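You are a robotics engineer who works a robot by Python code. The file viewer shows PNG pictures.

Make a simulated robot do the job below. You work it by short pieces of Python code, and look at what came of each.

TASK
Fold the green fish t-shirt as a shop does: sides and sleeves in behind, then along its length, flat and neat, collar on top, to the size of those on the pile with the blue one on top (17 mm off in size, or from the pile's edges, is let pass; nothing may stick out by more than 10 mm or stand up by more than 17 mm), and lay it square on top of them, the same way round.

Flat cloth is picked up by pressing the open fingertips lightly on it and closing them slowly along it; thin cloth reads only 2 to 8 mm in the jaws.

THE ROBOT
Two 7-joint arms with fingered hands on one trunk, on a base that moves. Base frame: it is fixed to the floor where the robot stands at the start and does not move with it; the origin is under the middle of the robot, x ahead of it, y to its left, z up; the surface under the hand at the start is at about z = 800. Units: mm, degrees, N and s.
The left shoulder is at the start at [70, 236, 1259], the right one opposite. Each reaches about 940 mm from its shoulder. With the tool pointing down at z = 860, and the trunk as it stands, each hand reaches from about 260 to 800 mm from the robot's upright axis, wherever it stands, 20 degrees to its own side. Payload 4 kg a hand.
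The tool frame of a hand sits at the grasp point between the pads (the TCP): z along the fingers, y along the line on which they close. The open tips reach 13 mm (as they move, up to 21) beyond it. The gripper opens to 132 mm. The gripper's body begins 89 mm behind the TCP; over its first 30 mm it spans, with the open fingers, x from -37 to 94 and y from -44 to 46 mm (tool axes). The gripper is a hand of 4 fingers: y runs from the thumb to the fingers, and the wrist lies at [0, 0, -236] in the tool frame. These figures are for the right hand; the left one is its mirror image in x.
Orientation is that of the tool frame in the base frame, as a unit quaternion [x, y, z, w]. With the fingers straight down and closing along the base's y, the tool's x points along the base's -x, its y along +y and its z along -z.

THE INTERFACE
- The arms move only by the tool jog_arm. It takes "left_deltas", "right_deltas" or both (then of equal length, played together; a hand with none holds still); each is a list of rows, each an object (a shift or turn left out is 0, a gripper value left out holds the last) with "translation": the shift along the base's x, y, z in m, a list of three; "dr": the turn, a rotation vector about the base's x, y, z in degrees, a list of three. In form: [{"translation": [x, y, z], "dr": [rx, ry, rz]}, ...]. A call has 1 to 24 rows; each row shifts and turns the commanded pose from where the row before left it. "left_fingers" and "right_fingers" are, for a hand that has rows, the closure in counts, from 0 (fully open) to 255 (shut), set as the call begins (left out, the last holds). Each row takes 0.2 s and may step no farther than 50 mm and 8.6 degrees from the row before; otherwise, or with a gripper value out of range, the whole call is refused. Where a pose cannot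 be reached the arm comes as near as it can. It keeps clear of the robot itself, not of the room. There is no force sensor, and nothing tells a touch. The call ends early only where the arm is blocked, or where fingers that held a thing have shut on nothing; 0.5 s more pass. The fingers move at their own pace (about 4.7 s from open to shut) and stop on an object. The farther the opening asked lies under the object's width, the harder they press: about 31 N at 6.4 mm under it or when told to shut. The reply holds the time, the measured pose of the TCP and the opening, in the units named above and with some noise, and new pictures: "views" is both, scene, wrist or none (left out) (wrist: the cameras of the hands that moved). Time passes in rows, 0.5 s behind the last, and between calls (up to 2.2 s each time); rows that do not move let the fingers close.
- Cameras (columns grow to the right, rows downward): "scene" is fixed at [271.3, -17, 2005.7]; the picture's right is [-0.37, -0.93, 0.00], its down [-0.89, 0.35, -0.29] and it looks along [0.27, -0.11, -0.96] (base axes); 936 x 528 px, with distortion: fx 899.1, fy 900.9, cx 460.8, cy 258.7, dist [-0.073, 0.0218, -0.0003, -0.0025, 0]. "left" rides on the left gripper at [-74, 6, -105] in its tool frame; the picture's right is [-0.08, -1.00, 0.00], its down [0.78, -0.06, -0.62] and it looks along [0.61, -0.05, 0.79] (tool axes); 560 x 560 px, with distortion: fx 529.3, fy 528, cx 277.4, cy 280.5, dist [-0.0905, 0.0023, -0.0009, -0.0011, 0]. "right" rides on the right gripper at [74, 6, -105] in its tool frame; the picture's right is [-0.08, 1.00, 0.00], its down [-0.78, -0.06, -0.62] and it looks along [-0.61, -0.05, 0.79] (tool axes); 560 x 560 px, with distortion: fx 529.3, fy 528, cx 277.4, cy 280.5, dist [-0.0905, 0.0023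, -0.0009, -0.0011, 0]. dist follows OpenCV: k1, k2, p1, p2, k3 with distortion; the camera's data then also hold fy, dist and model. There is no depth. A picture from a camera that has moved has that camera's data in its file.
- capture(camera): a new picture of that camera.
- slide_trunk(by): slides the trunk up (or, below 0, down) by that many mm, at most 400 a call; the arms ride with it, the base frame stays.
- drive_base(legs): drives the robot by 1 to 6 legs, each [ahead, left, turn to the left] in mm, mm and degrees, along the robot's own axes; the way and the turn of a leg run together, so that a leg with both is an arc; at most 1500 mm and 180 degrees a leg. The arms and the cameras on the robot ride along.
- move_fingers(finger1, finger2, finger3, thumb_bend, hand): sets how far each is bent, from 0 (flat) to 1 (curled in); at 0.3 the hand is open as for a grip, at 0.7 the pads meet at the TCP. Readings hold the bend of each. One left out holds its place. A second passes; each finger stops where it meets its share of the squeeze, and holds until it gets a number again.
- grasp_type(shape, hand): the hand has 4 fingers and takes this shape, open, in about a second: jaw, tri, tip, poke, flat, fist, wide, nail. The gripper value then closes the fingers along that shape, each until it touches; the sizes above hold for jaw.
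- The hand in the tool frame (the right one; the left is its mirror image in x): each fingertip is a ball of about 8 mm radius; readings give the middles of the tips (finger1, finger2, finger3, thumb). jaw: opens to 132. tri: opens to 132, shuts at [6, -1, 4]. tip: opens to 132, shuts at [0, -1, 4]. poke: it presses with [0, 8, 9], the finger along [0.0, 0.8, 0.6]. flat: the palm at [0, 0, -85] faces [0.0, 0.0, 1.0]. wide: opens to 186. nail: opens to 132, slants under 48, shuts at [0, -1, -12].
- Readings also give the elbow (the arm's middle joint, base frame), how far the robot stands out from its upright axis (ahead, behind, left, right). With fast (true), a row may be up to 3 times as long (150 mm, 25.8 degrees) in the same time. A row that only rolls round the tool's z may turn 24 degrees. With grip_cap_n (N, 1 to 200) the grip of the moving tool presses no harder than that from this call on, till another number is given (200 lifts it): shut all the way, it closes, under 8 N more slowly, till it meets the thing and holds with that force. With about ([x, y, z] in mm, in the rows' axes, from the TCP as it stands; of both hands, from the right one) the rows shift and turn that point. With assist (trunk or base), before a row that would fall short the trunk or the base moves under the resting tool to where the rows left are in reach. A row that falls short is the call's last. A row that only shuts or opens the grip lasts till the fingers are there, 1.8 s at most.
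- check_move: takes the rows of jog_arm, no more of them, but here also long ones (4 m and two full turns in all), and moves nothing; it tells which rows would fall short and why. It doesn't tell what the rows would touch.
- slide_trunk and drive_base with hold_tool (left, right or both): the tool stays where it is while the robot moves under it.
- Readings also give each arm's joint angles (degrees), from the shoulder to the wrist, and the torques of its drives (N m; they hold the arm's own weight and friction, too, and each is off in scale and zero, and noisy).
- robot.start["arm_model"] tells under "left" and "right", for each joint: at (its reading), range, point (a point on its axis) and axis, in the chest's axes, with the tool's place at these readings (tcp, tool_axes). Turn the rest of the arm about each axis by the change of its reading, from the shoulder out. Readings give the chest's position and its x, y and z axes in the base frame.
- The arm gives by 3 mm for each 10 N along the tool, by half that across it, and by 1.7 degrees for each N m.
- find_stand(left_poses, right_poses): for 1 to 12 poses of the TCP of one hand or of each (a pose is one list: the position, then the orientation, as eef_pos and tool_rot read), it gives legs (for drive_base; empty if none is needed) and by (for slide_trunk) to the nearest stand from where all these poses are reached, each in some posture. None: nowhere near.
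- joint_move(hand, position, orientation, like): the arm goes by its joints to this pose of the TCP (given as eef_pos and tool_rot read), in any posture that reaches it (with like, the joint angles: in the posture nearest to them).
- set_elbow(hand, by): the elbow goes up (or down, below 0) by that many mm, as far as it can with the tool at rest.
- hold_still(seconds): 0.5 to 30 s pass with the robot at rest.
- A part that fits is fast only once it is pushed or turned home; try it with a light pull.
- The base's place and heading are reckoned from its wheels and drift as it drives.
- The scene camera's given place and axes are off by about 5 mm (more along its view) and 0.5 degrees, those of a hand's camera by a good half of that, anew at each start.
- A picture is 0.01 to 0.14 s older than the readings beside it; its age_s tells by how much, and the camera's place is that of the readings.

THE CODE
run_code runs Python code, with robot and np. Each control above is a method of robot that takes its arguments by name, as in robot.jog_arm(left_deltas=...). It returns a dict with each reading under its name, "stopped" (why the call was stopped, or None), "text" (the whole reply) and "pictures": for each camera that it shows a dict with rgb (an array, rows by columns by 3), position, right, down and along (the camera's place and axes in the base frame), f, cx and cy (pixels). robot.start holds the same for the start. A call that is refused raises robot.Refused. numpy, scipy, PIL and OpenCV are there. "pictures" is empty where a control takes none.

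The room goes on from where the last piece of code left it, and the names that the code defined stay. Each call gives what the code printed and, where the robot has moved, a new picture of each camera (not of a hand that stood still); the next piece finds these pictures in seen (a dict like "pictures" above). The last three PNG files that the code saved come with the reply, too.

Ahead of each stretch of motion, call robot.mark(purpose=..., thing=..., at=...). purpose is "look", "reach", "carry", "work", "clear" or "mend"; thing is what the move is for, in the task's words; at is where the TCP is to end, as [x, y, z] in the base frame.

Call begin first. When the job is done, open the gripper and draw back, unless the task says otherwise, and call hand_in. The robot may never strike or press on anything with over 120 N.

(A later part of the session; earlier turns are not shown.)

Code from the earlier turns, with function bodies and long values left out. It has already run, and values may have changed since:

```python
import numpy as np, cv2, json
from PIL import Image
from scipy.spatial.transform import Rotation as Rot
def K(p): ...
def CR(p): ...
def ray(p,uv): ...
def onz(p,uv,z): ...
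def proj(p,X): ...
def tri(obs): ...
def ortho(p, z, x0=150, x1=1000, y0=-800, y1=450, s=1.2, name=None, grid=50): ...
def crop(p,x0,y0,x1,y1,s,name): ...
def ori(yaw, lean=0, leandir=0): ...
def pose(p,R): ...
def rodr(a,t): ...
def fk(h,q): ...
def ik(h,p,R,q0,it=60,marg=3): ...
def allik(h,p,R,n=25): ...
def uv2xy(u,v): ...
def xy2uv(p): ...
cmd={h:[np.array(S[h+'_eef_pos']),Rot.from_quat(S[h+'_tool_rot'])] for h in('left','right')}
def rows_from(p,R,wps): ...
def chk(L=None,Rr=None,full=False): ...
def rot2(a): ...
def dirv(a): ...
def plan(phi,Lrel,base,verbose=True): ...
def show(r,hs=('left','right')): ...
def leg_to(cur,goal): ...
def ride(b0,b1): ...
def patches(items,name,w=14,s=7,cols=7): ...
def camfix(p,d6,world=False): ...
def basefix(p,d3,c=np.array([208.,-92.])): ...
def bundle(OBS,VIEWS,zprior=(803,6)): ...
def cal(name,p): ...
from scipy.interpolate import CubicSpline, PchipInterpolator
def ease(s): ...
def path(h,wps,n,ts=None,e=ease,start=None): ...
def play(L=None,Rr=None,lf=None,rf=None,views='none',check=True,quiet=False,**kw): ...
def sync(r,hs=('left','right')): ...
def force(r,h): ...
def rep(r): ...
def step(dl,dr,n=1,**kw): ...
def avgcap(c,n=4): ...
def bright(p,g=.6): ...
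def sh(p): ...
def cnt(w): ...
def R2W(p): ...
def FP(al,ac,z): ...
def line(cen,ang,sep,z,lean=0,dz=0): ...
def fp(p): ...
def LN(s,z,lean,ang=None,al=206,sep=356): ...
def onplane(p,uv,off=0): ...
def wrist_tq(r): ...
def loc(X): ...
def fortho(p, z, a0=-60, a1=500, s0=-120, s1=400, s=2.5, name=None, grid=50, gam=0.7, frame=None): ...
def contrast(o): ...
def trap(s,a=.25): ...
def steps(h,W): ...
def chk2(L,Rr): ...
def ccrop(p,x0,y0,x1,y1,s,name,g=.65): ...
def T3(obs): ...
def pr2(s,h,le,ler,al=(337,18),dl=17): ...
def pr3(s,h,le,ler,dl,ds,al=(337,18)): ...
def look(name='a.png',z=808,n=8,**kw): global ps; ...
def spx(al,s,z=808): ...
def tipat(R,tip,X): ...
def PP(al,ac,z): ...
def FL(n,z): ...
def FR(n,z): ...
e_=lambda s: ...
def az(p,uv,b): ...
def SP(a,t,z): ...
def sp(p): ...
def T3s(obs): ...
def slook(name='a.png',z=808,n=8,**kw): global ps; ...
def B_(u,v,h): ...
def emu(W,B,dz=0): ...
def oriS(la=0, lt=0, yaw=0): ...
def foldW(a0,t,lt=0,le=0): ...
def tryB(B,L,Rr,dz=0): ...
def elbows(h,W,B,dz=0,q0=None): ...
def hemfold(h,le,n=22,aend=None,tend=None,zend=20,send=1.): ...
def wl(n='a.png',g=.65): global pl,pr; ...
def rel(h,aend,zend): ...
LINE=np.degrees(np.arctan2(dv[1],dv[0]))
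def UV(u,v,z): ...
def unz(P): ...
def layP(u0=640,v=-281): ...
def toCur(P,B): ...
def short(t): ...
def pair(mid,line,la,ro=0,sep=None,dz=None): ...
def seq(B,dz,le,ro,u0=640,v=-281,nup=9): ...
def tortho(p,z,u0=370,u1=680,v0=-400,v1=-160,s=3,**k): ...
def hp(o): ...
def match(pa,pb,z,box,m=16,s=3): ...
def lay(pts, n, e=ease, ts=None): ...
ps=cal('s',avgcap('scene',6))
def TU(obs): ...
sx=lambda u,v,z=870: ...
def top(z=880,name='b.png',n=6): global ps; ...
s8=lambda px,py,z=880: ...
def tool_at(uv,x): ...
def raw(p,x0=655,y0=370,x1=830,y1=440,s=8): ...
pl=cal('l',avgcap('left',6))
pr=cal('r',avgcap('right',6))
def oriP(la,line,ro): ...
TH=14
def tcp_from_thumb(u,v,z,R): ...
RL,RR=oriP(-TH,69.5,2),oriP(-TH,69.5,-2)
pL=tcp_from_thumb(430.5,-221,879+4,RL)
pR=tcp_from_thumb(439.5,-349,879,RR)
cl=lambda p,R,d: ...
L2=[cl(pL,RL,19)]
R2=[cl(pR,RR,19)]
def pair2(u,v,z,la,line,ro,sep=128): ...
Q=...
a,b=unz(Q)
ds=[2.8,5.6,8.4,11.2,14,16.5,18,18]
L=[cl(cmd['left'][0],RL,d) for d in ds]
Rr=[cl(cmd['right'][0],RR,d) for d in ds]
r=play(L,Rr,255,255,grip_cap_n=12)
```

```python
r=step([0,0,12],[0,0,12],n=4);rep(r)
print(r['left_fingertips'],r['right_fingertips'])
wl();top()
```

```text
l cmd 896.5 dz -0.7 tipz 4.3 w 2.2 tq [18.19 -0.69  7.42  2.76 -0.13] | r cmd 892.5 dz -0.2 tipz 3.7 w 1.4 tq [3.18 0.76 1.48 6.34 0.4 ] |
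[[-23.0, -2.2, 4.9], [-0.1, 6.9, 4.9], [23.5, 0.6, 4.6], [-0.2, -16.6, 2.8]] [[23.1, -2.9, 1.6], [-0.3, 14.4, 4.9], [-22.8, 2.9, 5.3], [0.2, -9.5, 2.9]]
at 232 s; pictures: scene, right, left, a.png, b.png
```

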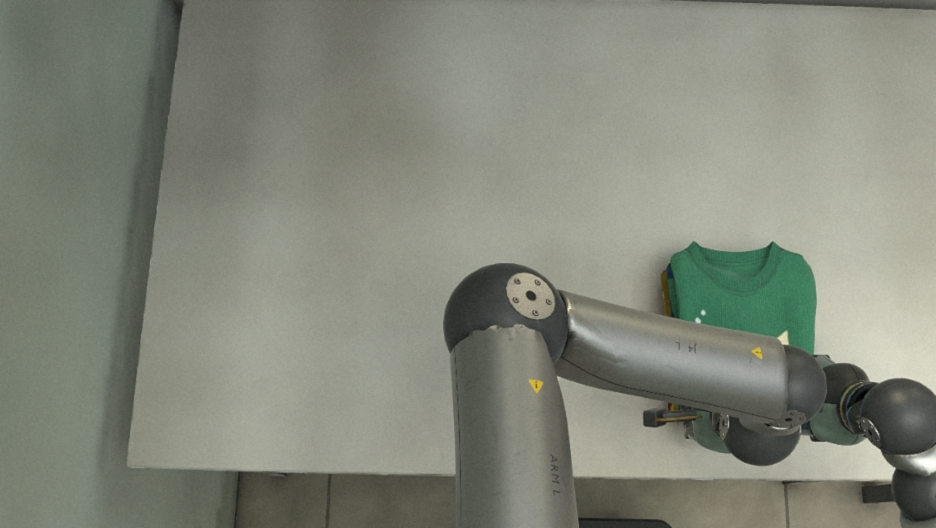

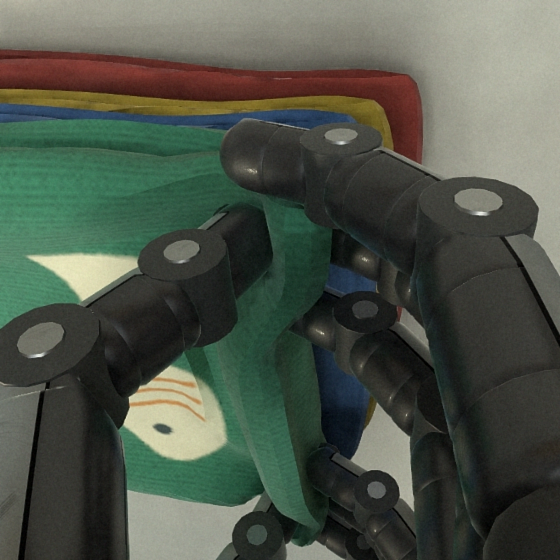

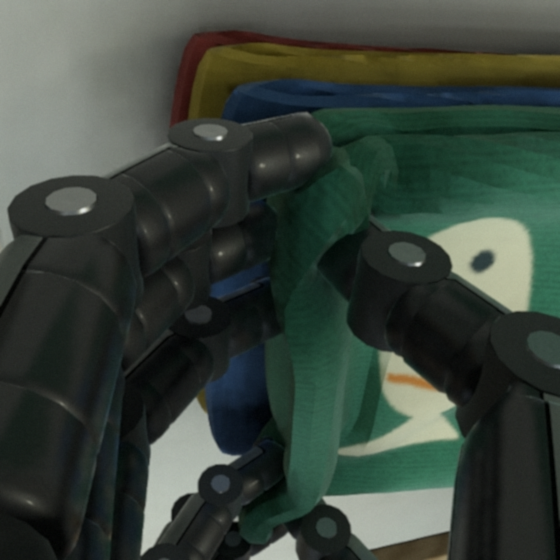

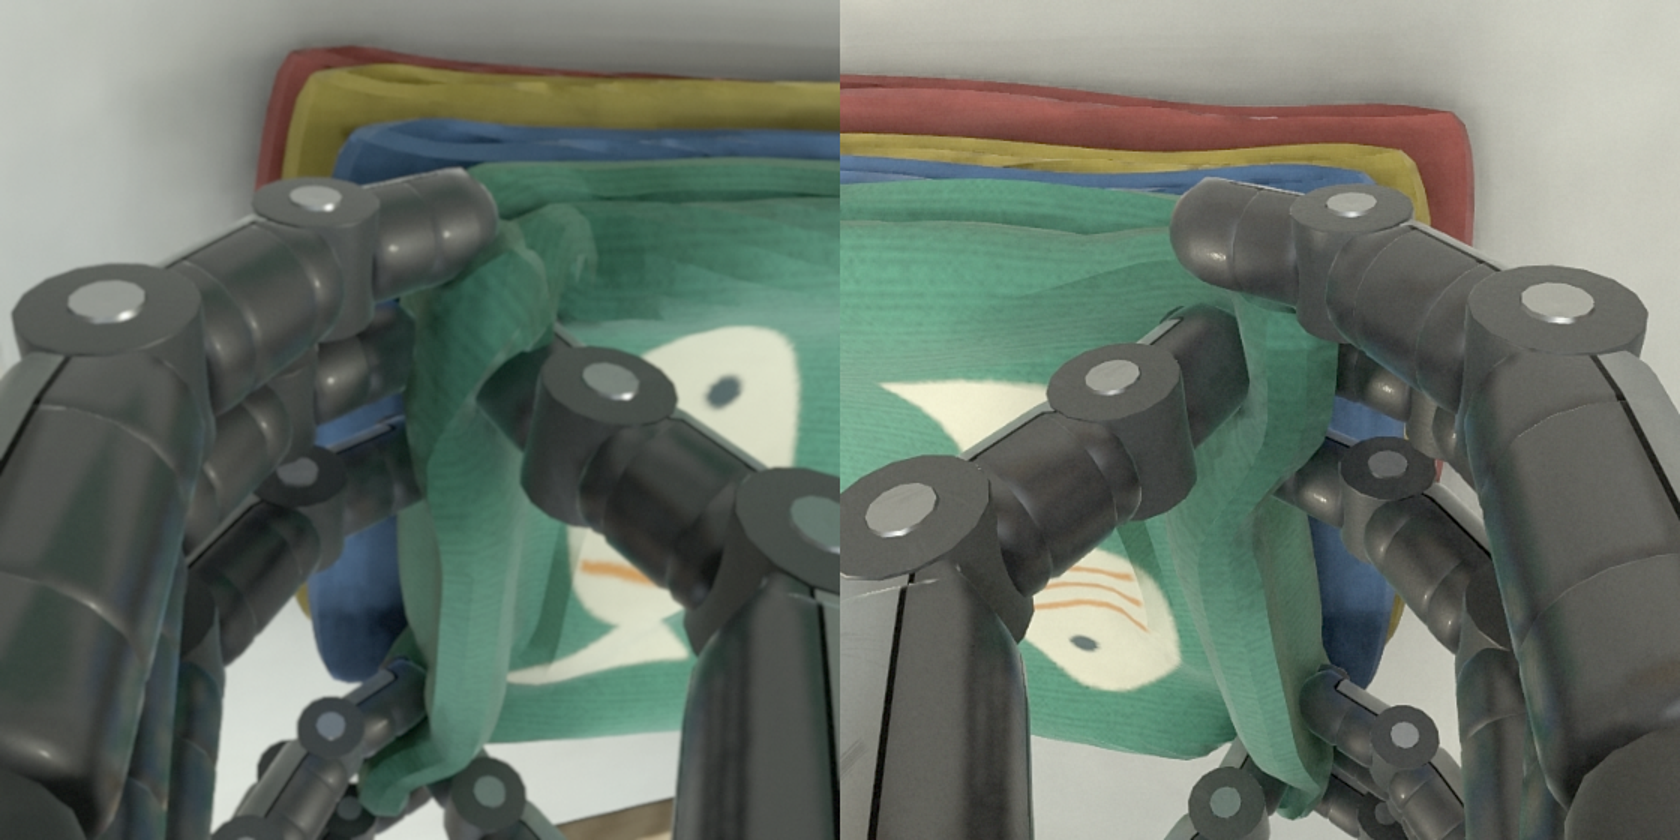

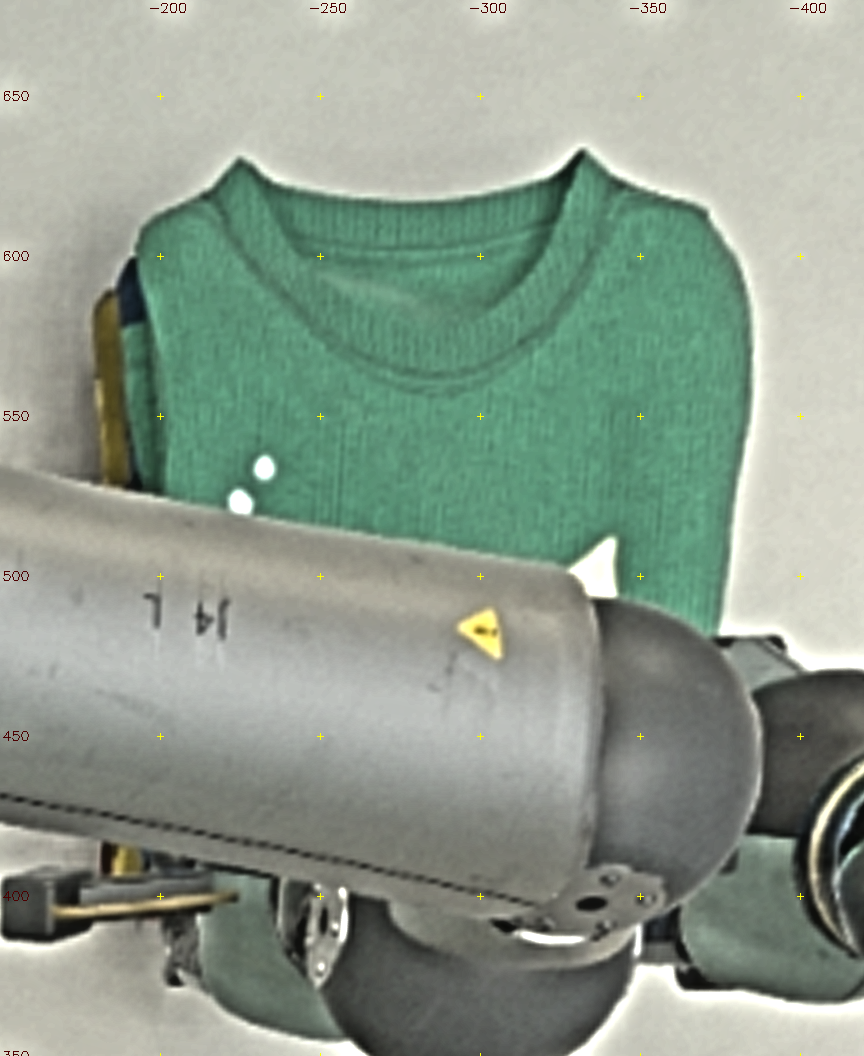

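```python
YO={'left':-4.9,'right':2.4}
CLM={h:cmd[h][0]+cmd[h][1].apply([0,YO[h],4]) for h in cmd}
dv=CLM['left']-CLM['right'];SEP2=np.linalg.norm(dv[:2]);DZ2=dv[2];LN2=np.degrees(np.arctan2(dv[1],dv[0]));M2=(CLM['left']+CLM['right'])/2
print(SEP2,DZ2,LN2,xy2uv(M2),M2[2])
def pairC(u,v,z,la,line,ro,dz):
    d=np.r_[dirv(line)*SEP2/2,dz/2];m=UV(u,v,z);o=[]
    for h,sg in(('left',1),('right',-1)):
        R=oriP(la,69.5+line-LN2,sg*ro);o.append((m+sg*d-R.apply([0,YO[h],4]),R))
    return o
def layC(pts,n,e=lambda s:trap(s,.2),ts=None):
    A=np.array(pts,float)
    if ts is None:
        d=np.r_[0,np.cumsum(np.linalg.norm(np.diff(A[:,:3],axis=0),axis=1))];ts=d/d[-1]
    f=PchipInterpolator(ts,A)
    return unz([pairC(*x) for x in f(e(np.arange(1,n+1)/n))])
u_,v_=xy2uv(M2)
up=[(u_,v_,M2[2],-14,LN2,2,DZ2),(462,-285,950,-14,67.5,3,4.5),(530,-285,1025,-8,67.5,3.5,4),(595,-285,1074,-2,67.5,4,4),(650,-285,1084,0,67.5,4,4)]
L,Rr=layC(up,20);print(steps('left',L),short(chk2(L,Rr)))
dn=[up[-1],(660,-285,1054,0,67.5,4,4),(645,-285,1029,-2,67.5,4,4),(600,-285,1011,-8,67.5,4,4),(555,-285,985,-16,67.5,4,4),(520,-285,960,-22,67.5,4,4),(478,-285,929,-31,67.5,4,4),(445,-285,906,-37,67.5,4,4),(412,-285,893,-48,67.5,4,4)]
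a,b=layC(up,9);c,d=layC(dn,14);print(short(chk2(a+c,b+d)))
```

```text
128.15153960009255 5.762735836236857 68.35726731628205 [ 422.62961707 -285.2396223 ] 890.9212490531479
(20, np.float64(1.6)) right hand X: row 11, 12, 13, 14, 15, 16 (row 11: joint 6 at its end; short by 20.0 mm and 1.0 degrees; other posture)
right hand X: row 5, 6, 7 (row 5: joint 6 at its end; short by 20.0 mm and 2.0 degrees; other posture)
at 232 s; pictures: scene
```

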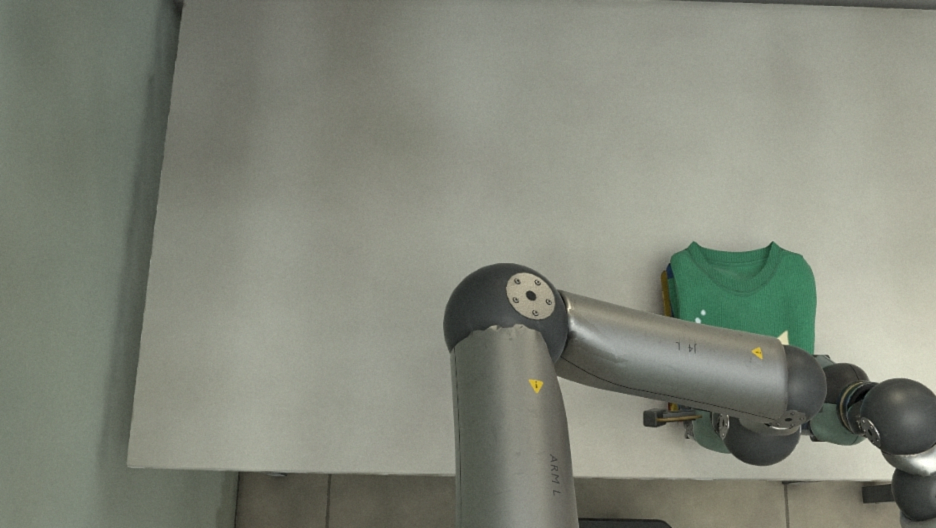

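```python
for lu in(-16,-20,-25):
    up=[(u_,v_,M2[2],-14,LN2,2,DZ2),(462,-285,950,(lu-14)/2,67.5,3,4.5),(530,-285,1025,lu,67.5,3,4),(590,-285,1074,lu,67.5,3,4),(642,-285,1084,lu,67.5,3,4)]
    dn=[up[-1],(652,-285,1054,lu,67.5,3,4),(640,-285,1029,lu,67.5,3,4),(600,-285,1011,lu-2,67.5,3,4),(555,-285,985,lu-5,67.5,3,4),(520,-285,960,-30,67.5,3,4),(478,-285,929,-36,67.5,3,4),(445,-285,906,-42,67.5,3,4),(412,-285,893,-50,67.5,3,4)]
    a,b=layC(up,10);c,d=layC(dn,14);print(lu,short(chk2(*layC(up,20))),'//',short(chk2(a+c,b+d)))
```

```text
-16 every row is in reach // every row is in reach
-20 every row is in reach // every row is in reach
-25 every row is in reach // every row is in reach
at 232 s; pictures: scene
```

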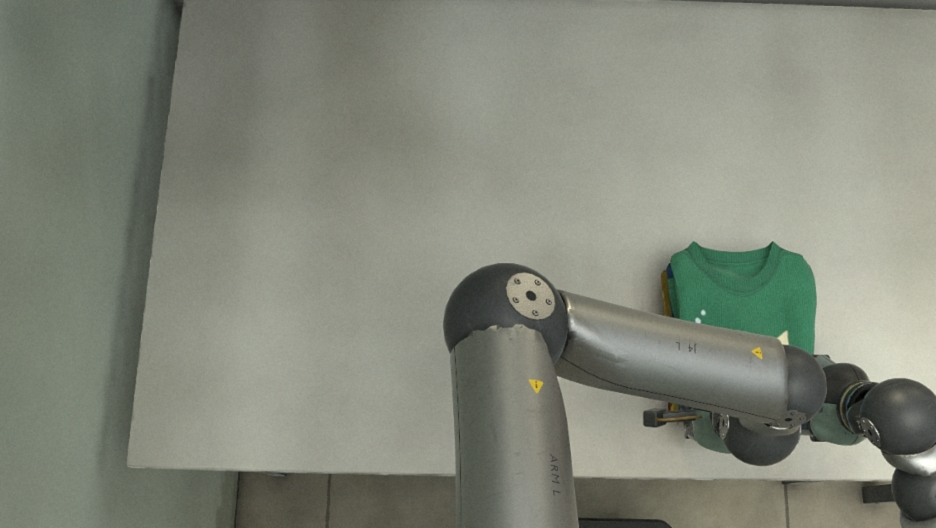

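```python
lu=-19
up=[(u_,v_,M2[2],-14,LN2,2,DZ2),(462,-285,950,(lu-14)/2,67.5,3,4.5),(530,-285,1025,lu,67.5,3,4),(590,-285,1074,lu,67.5,3,4),(642,-285,1084,lu,67.5,3,4)]
L,Rr=layC(up,18)
robot.mark(purpose='mend',thing='green fish t-shirt',at=L[-1][0].round().tolist())
r=play(L,Rr);print(r['left_fingertips'],r['right_fingertips'])
wl();top(859)
```

```text
t 235.8 stopped None base [-74.3, -196.6, -23.0] chest [-66.3, -200.4, 1404.3]
  left [504.1, -447.5, 1087.9] dcmd [ 0.9 -0.2 -0.3] [ 0.1 -0.2 -0.1] w 2.1 q [96.5, 11.2, -102.6, 84.5, -70.0, -10.1, -16.9] elbow uv [427.  59.] 1437.0
  right [461.0, -568.0, 1086.3] dcmd [ 0.6  0.7 -0.3] [ 0.2  0.2 -0.2] w 1.0 q [27.9, -6.6, -6.6, 100.0, -10.0, -109.7, -163.5] elbow uv [ 267. -405.] 1114.9
[[-23.0, -2.2, 4.9], [-0.1, 6.9, 4.9], [23.5, 0.6, 4.6], [-0.2, -16.6, 2.8]] [[23.1, -2.9, 1.6], [-0.3, 14.4, 4.9], [-22.8, 2.9, 5.3], [0.2, -9.5, 2.9]]
at 237 s; pictures: scene, right, left, a.png, b.png
```

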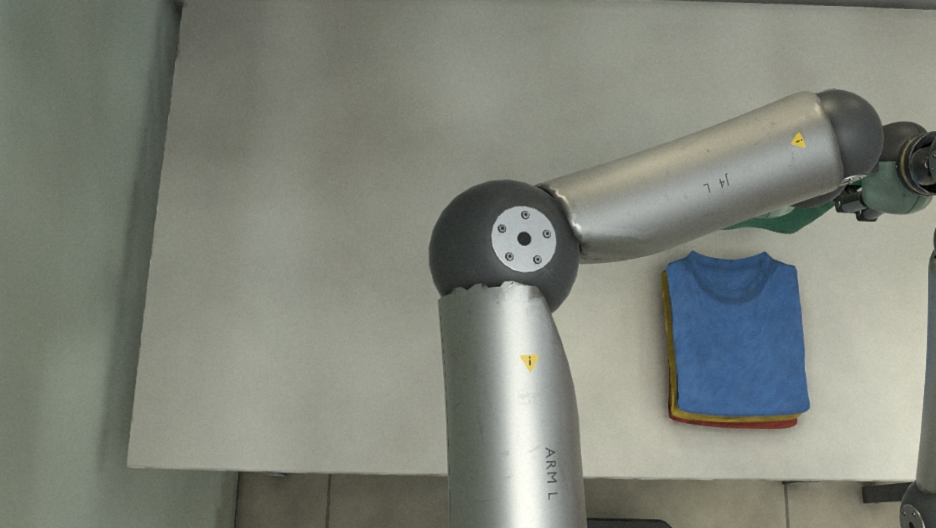

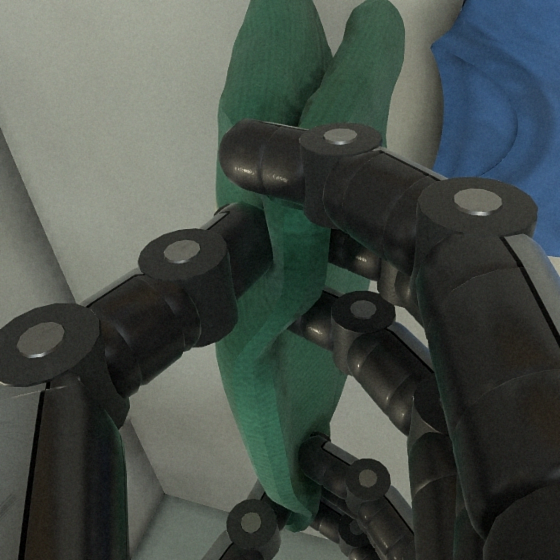

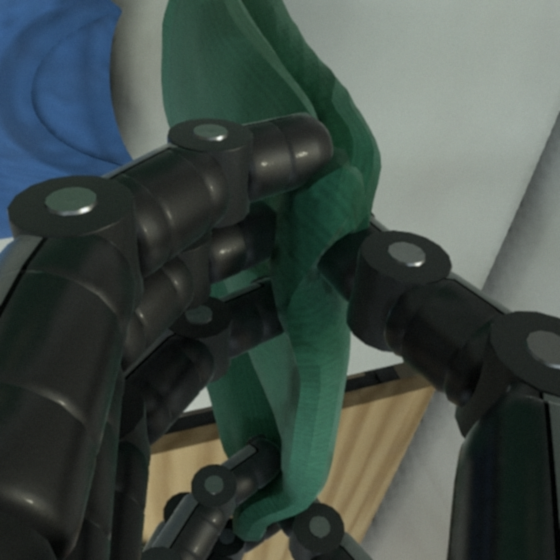

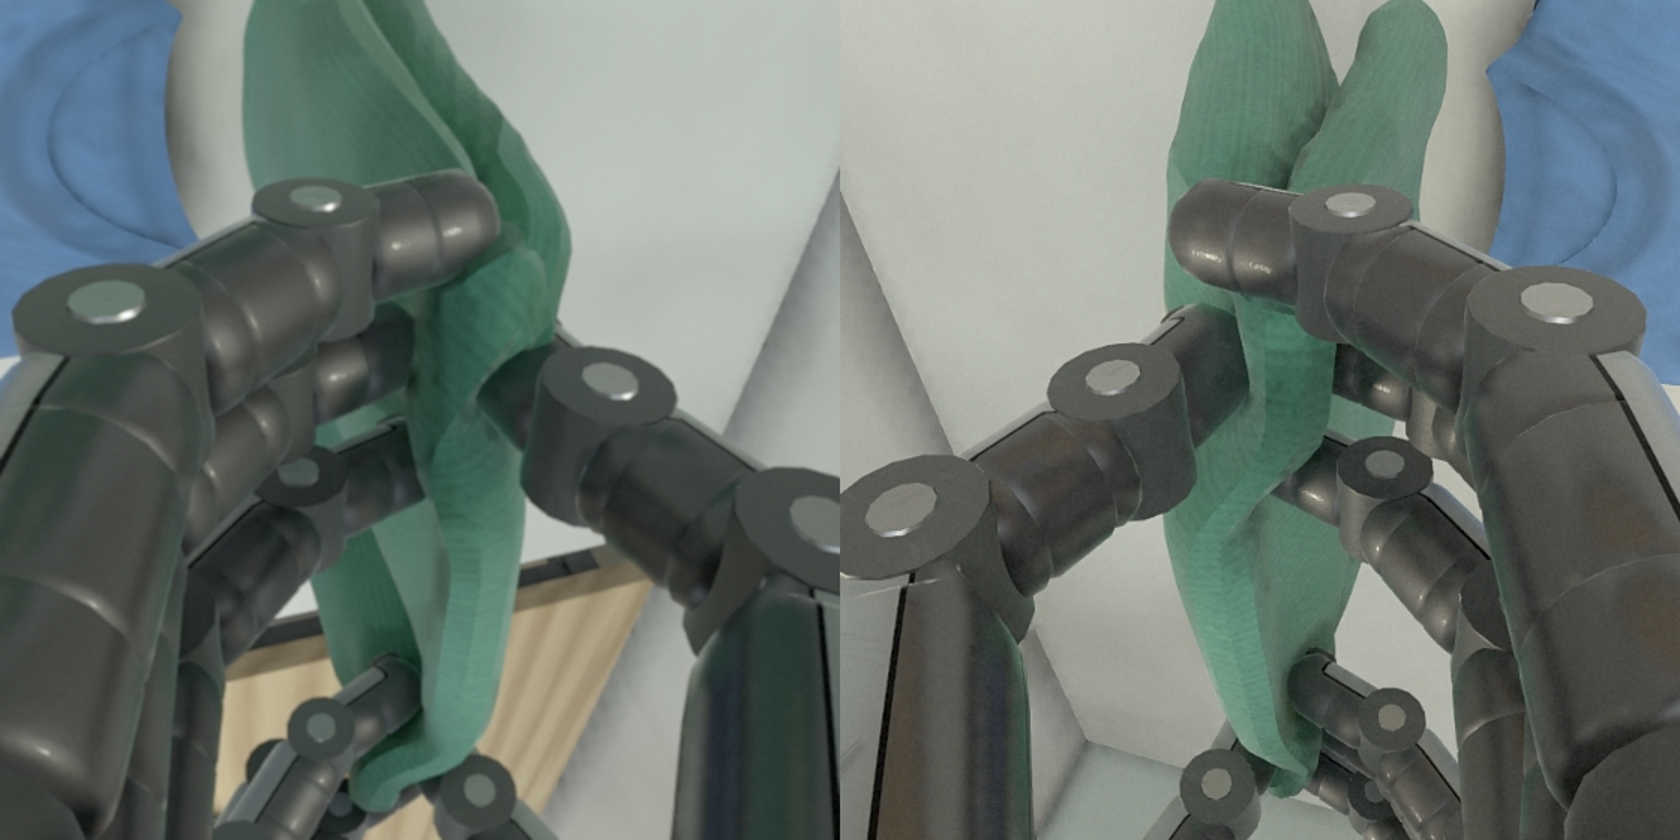

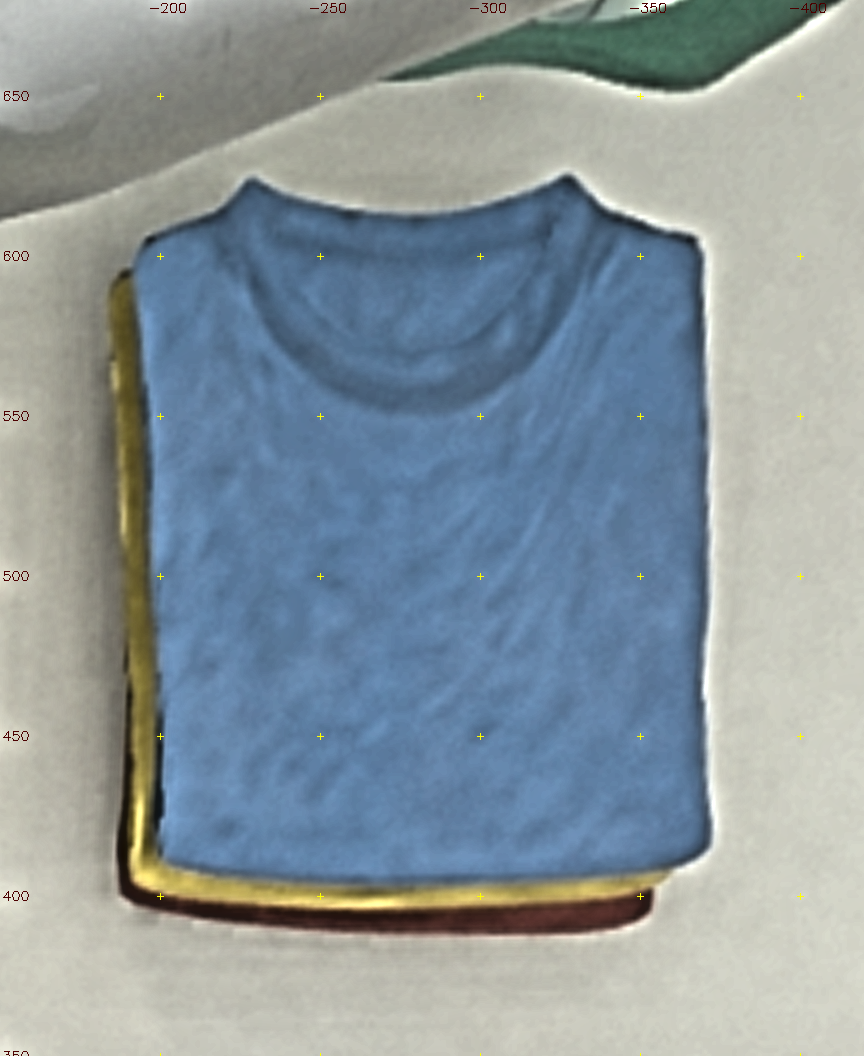

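```python
PILE2=ps
dn=[up[-1],(650,-285,1056,lu,67.5,3,4),(640,-285,1031,lu,67.5,3,4),(602,-285,1012,lu-2,67.5,3,4),(557,-285,986,lu-5,67.5,3,4),(520,-285,960,-30,67.5,3,4),(480,-285,929,-36,67.5,3,4),(442,-285,902,-42,67.5,3,4)]
L,Rr=layC(dn,24,e=lambda s:trap(s,.15));print(steps('left',L))
robot.mark(purpose='carry',thing='green fish t-shirt',at=UV(412,-221,890).round().tolist())
r=play(L,Rr);print(r['left_fingertips'],r['right_fingertips'])
wl();top()
```

```text
(16, np.float64(2.1))
t 242.8 stopped None base [-74.3, -196.6, -23.0] chest [-68.7, -201.1, 1404.9]
  left [318.4, -371.6, 903.8] dcmd [ 0.3 -1.   0.1] [ 0.1 -0.2  0.2] w 2.2 q [68.6, 2.4, -121.2, 107.1, -80.1, -71.4, 26.1] elbow uv [400.  10.] 1262.9
  right [274.4, -490.7, 904.6] dcmd [0.5 0.6 0. ] [ 0.1  0.5 -0.1] w 1.0 q [32.8, 43.3, -101.9, 120.5, 56.4, -69.6, -137.3] elbow uv [ 219. -664.] 1171.2
[[-23.0, -2.2, 4.9], [-0.1, 6.9, 4.9], [23.5, 0.6, 4.6], [-0.2, -16.6, 2.8]] [[23.1, -2.9, 1.6], [-0.3, 14.4, 4.9], [-22.8, 2.9, 5.3], [0.3, -8.5, 1.3]]
at 244 s; pictures: scene, right, left, a.png, b.png
```

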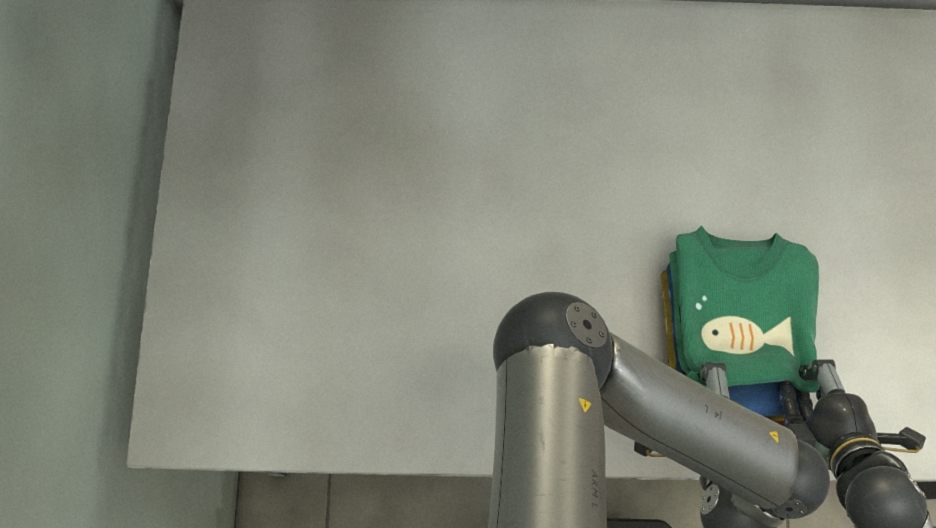

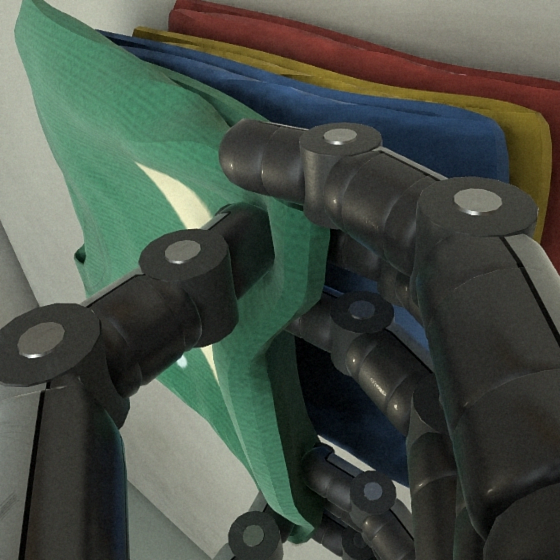

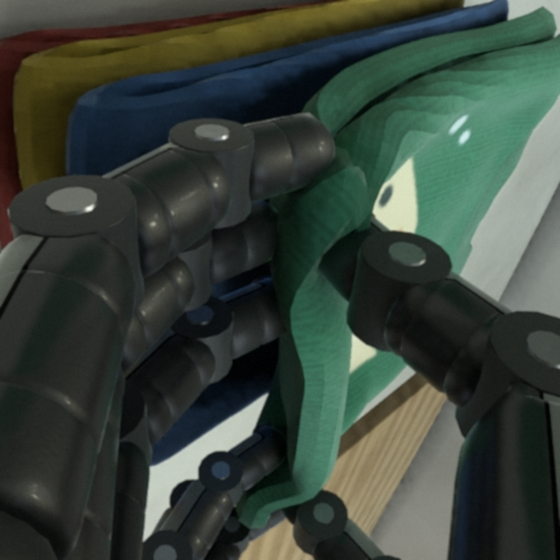

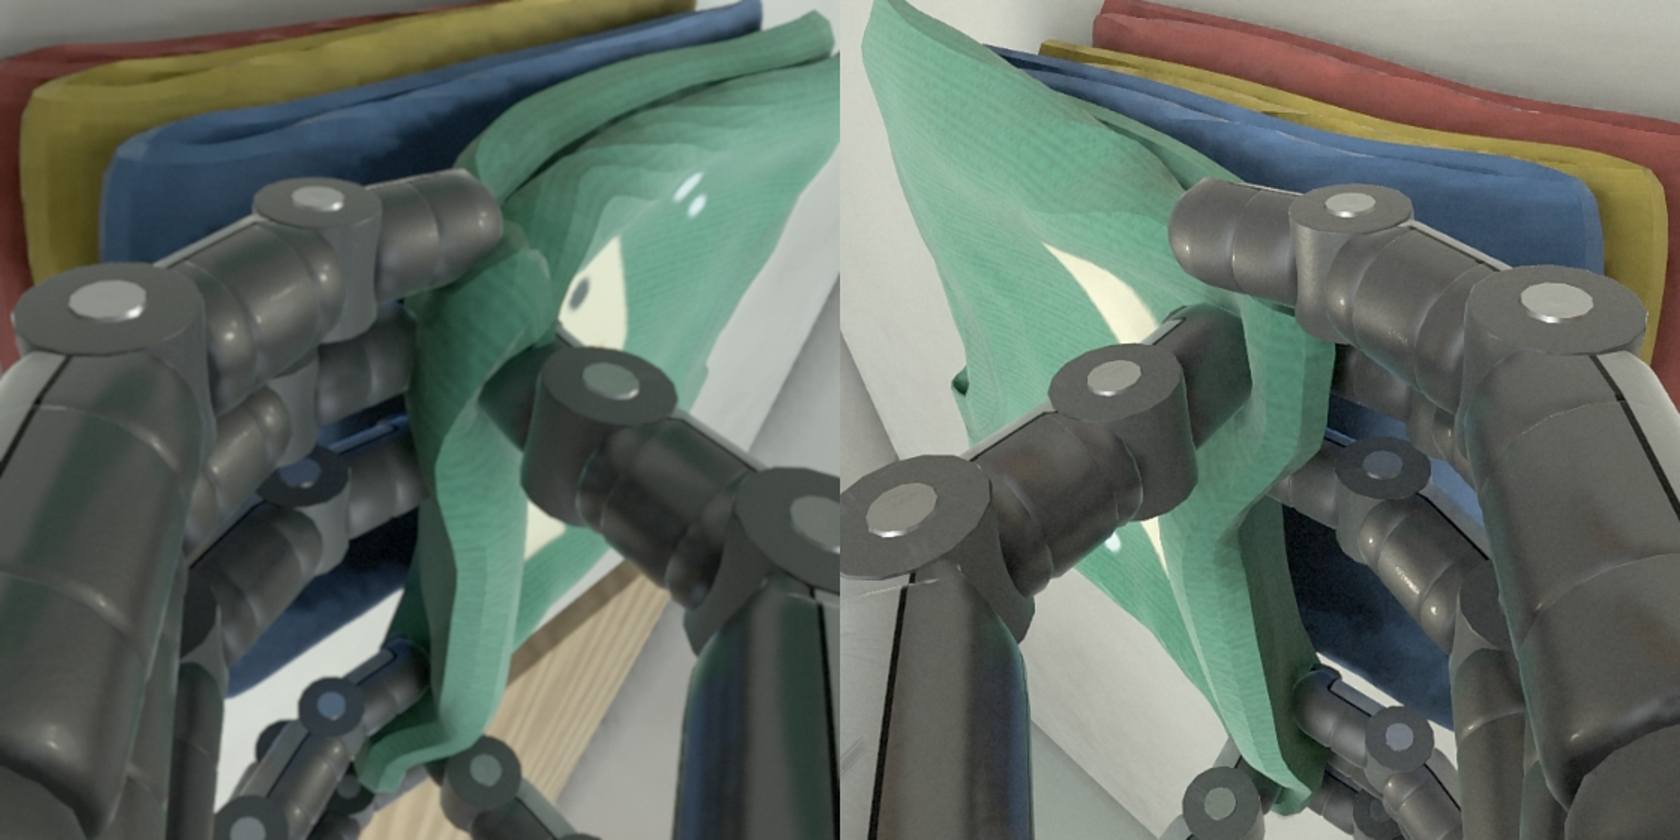

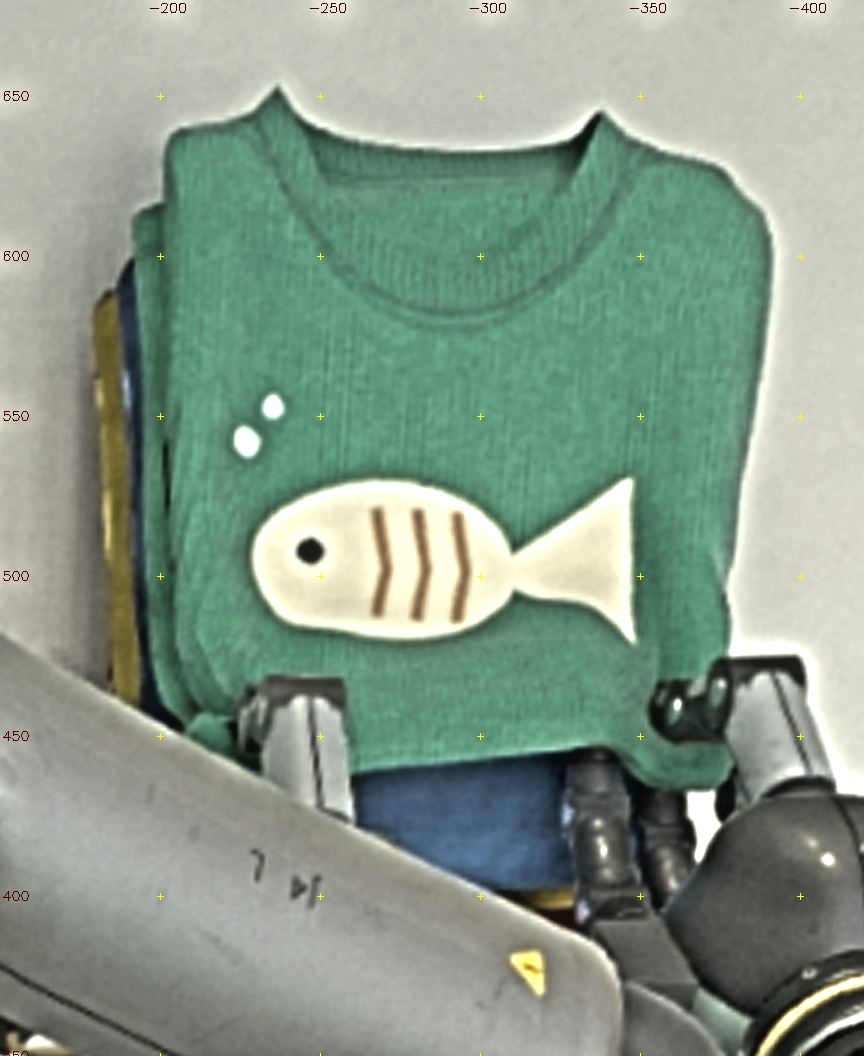

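```python
def sil(p,uvs,q,uvq):
    # meet each ray of p with the outline polyline uvq of camera q
    out=[];Q=np.array(uvq,float);Qd=np.vstack([np.linspace(Q[i],Q[i+1],40) for i in range(len(Q)-1)])
    for uv in uvs:
        zs=np.arange(835,915,.5);X=np.array([onz(p,uv,z) for z in zs]);P=proj(q,X)
        D=np.linalg.norm(P[:,None]-Qd[None],axis=2).min(1);i=D.argmin();out.append((xy2uv(X[i]).round(0).tolist(),zs[i],round(D[i],1)))
    return out
RE=[s8(*uv) for uv in((745,192),(768,216),(773,250),(766,320),(750,410),(737,500),(726,575),(730,630))]
print('right edge',sil(pr,[(27,0),(60,14),(100,32),(150,62),(190,85)],ps,RE))
print('hem left corner',TU([(ps,s8(136,216)),(pl,(546,8))]),'blue left corner',TU([(PILE2,proj(PILE2,UV(603,-194,859))[0]),(pl,(505,3))]))
print('eye',TU([(ps,s8(311,551)),(pl,(387,196))]),'tail',TU([(ps,s8(633,478)),(pr,(135,162))]),'b2',TU([(ps,s8(247,441)),(pl,(459,124))]),'b1',TU([(ps,s8(273,406)),(pl,(464,136)),(pr,(182,362))]))
print('left tip',TU([(ps,s8(278,87)),(pr,(75,254))]))
ccrop(pr,0,0,280,200,5,'a.png');ccrop(pl,300,0,560,190,5,'b.png');ccrop(ps,650,215,840,410,6,'c.png')
```

```text
right edge [([595.0, -390.0], np.float64(881.5), np.float64(0.1)), ([569.0, -387.0], np.float64(882.0), np.float64(0.1)), ([544.0, -382.0], np.float64(882.0), np.float64(0.2)), ([513.0, -377.0], np.float64(885.0), np.float64(0.1)), ([491.0, -374.0], np.float64(888.0), np.float64(0.1))]
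hem left corner ([614.5, -193.7], np.float64(873.8), [0.4, 0.4]) blue left corner ([602.6, -194.0], np.float64(860.3), [0.3, 0.3])
eye ([507.0, -244.7], np.float64(885.8), [0.9, 0.9]) tail ([526.9, -342.2], np.float64(891.5), [1.4, 1.4]) b2 ([540.6, -224.6], np.float64(887.2), [0.6, 0.6]) b1 ([543.4, -228.2], np.float64(889.2), [8.1, 0.3, 8.2])
left tip ([653.3, -237.0], np.float64(875.5), [1.5, 1.5])
at 244 s; pictures: a.png, b.png, c.png
```

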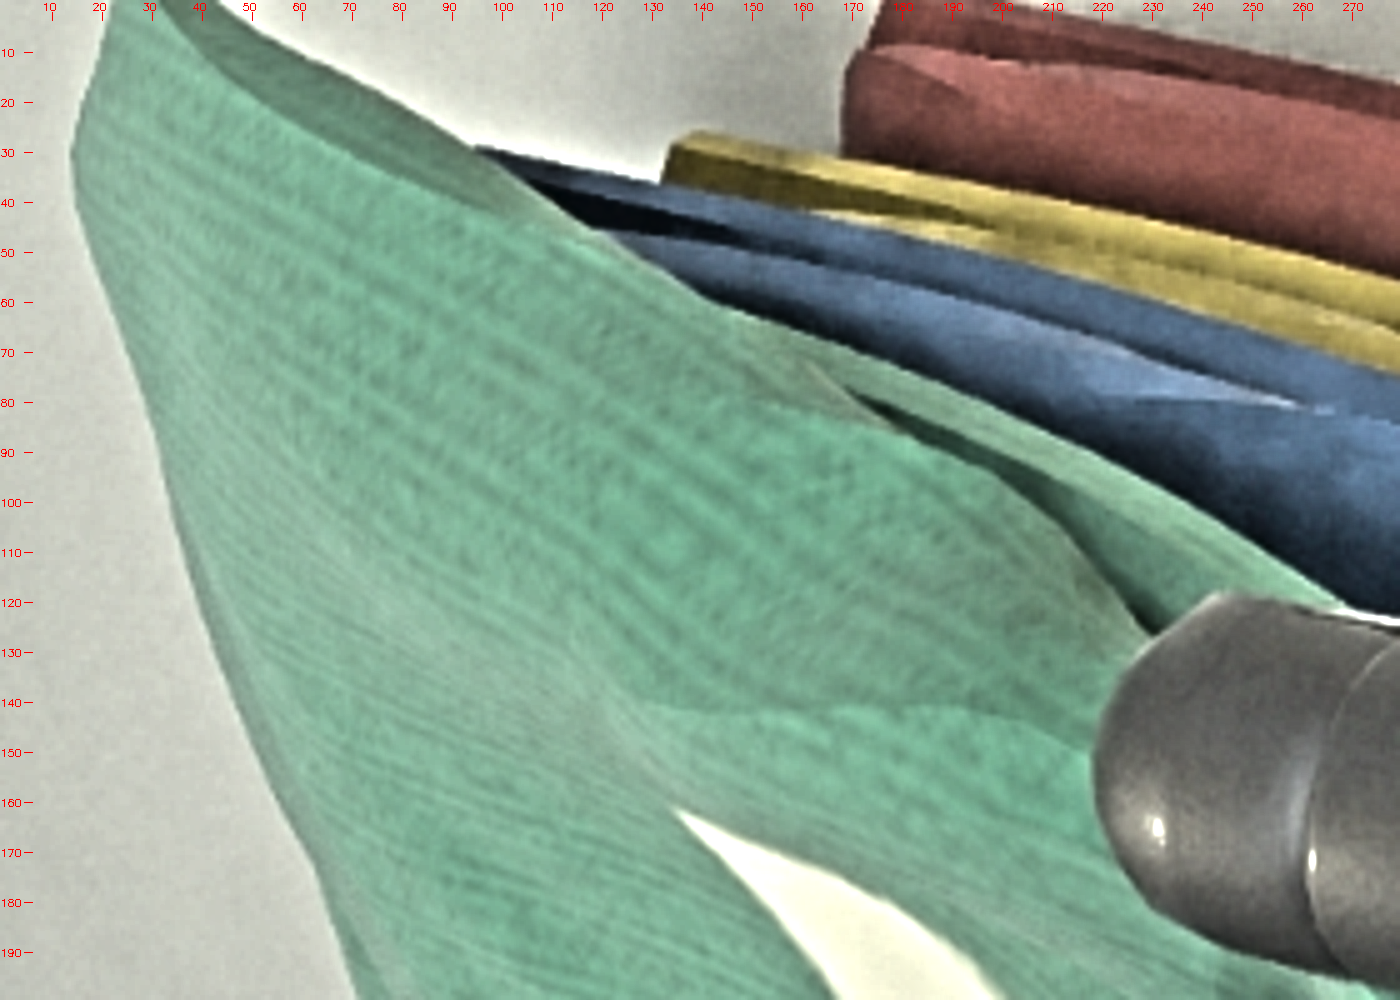

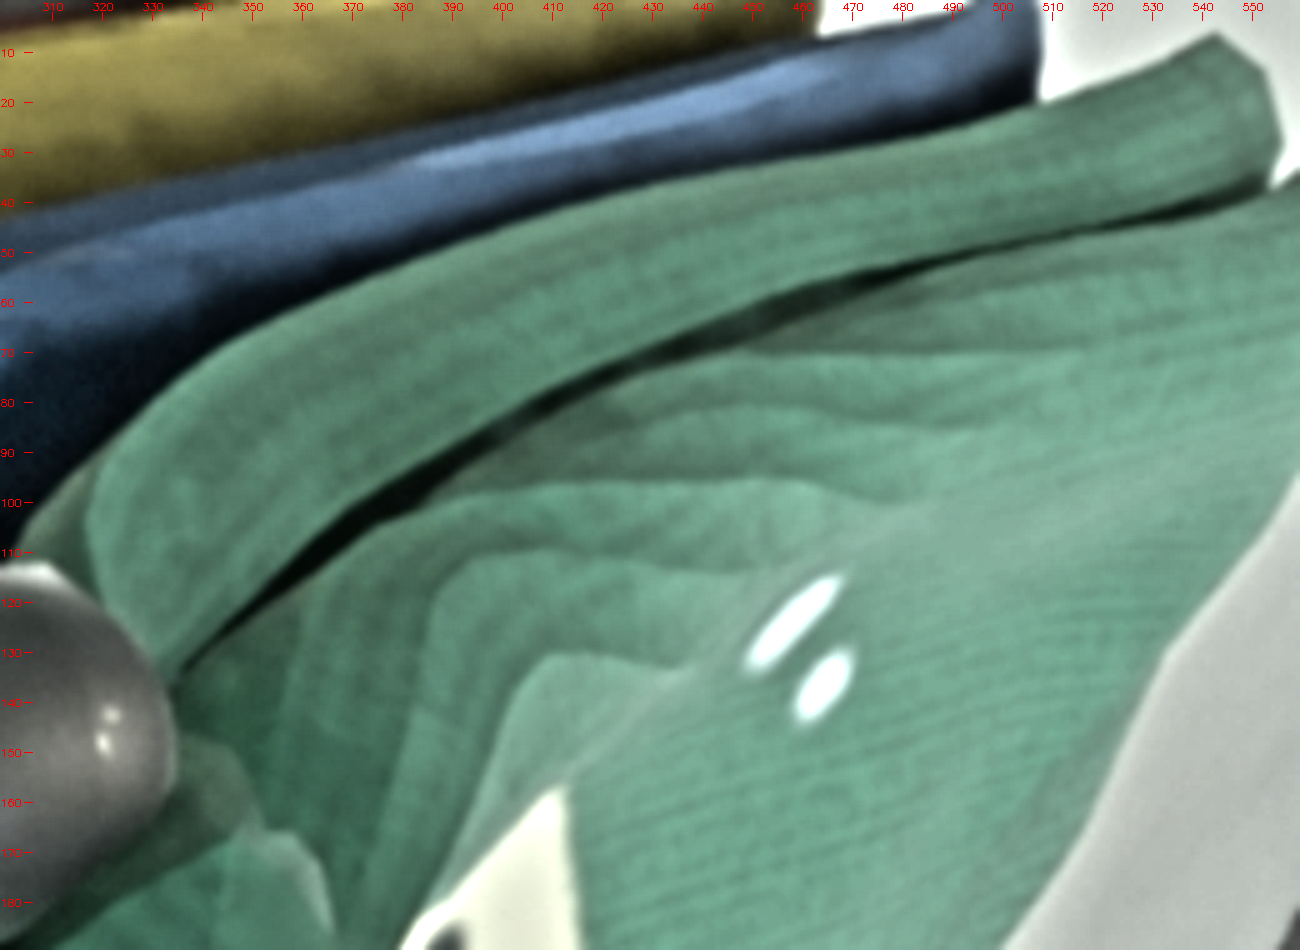

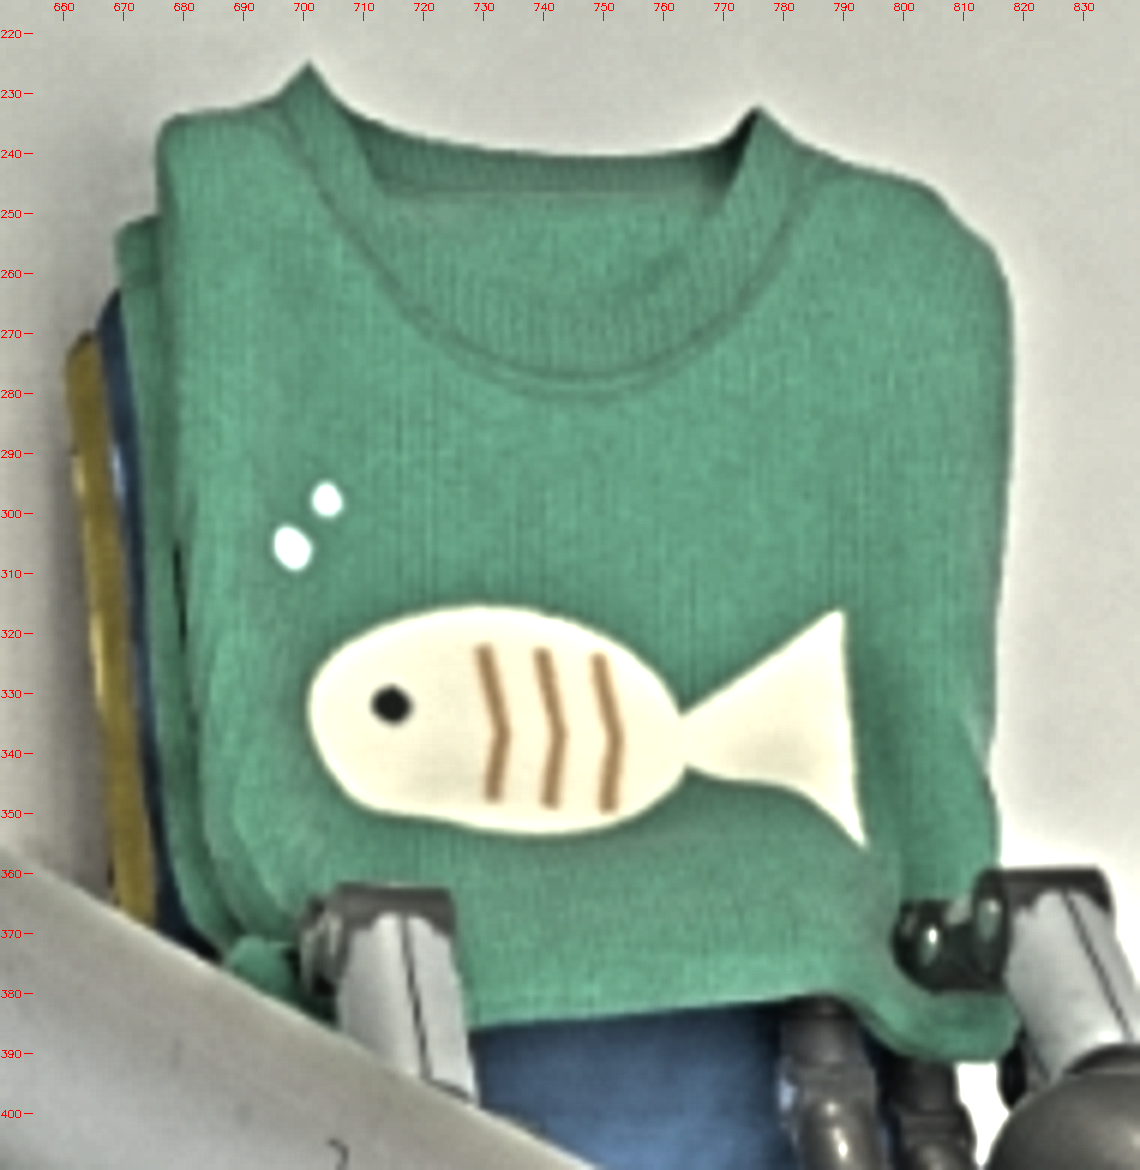

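```python
pts=[dn[-1],(432,-285,899,-58,69.5,3,4),(420,-285,894,-66,71,3,4)]
L,Rr=layC(pts,10,ts=[0,.55,1]);print(steps('left',L))
r=play(L,Rr);print(r['left_fingertips'],r['right_fingertips'])
def top(z=880,name='b.png',n=6):
    global ps
    ps=cal('s',avgcap('scene',n));o=contrast(tortho(ps,z,u0=350,u1=680,v0=-420,v1=-150,s=3.2))
    Pl=np.array([(603,-193),(612,-218),(624.5,-229),(613,-279),(625.5,-328),(614,-343),(604,-369),(520,-372),(465,-370),(416,-372),(408,-355),(405.5,-280),(412,-201),(510,-197)])
    cv2.polylines(o,[np.c_[(-150-Pl[:,1])*3.2,(680-Pl[:,0])*3.2].astype(np.int32)],True,(255,60,60),1,cv2.LINE_AA)
    Image.fromarray(o).save(name)
wl();top()
```

```text
(4, np.float64(3.9))
t 247.7 stopped None base [-74.3, -196.6, -23.0] chest [-69.3, -200.6, 1404.7]
  left [294.3, -361.7, 894.2] dcmd [-0.3 -0.3  1.1] [-0.2  0.1 -0. ] w 2.2 q [52.3, 4.3, -125.5, 99.5, -52.5, -109.5, 0.9] elbow uv [347.  22.] 1178.1
  right [255.7, -482.7, 896.1] dcmd [0.1 1.  0.3] [ 0.4  0.2 -0.1] w 1.0 q [14.9, 37.0, -100.9, 107.5, 81.8, -31.9, -157.6] elbow uv [ 147. -632.] 1116.9
[[-23.6, -2.1, 3.7], [-0.1, 6.9, 4.9], [23.5, 0.6, 4.6], [-0.2, -16.6, 2.8]] [[23.1, -2.9, 1.6], [-0.3, 14.4, 4.9], [-23.3, 1.7, 5.3], [0.3, -8.5, 1.3]]
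at 248 s; pictures: scene, right, left, a.png, b.png
```

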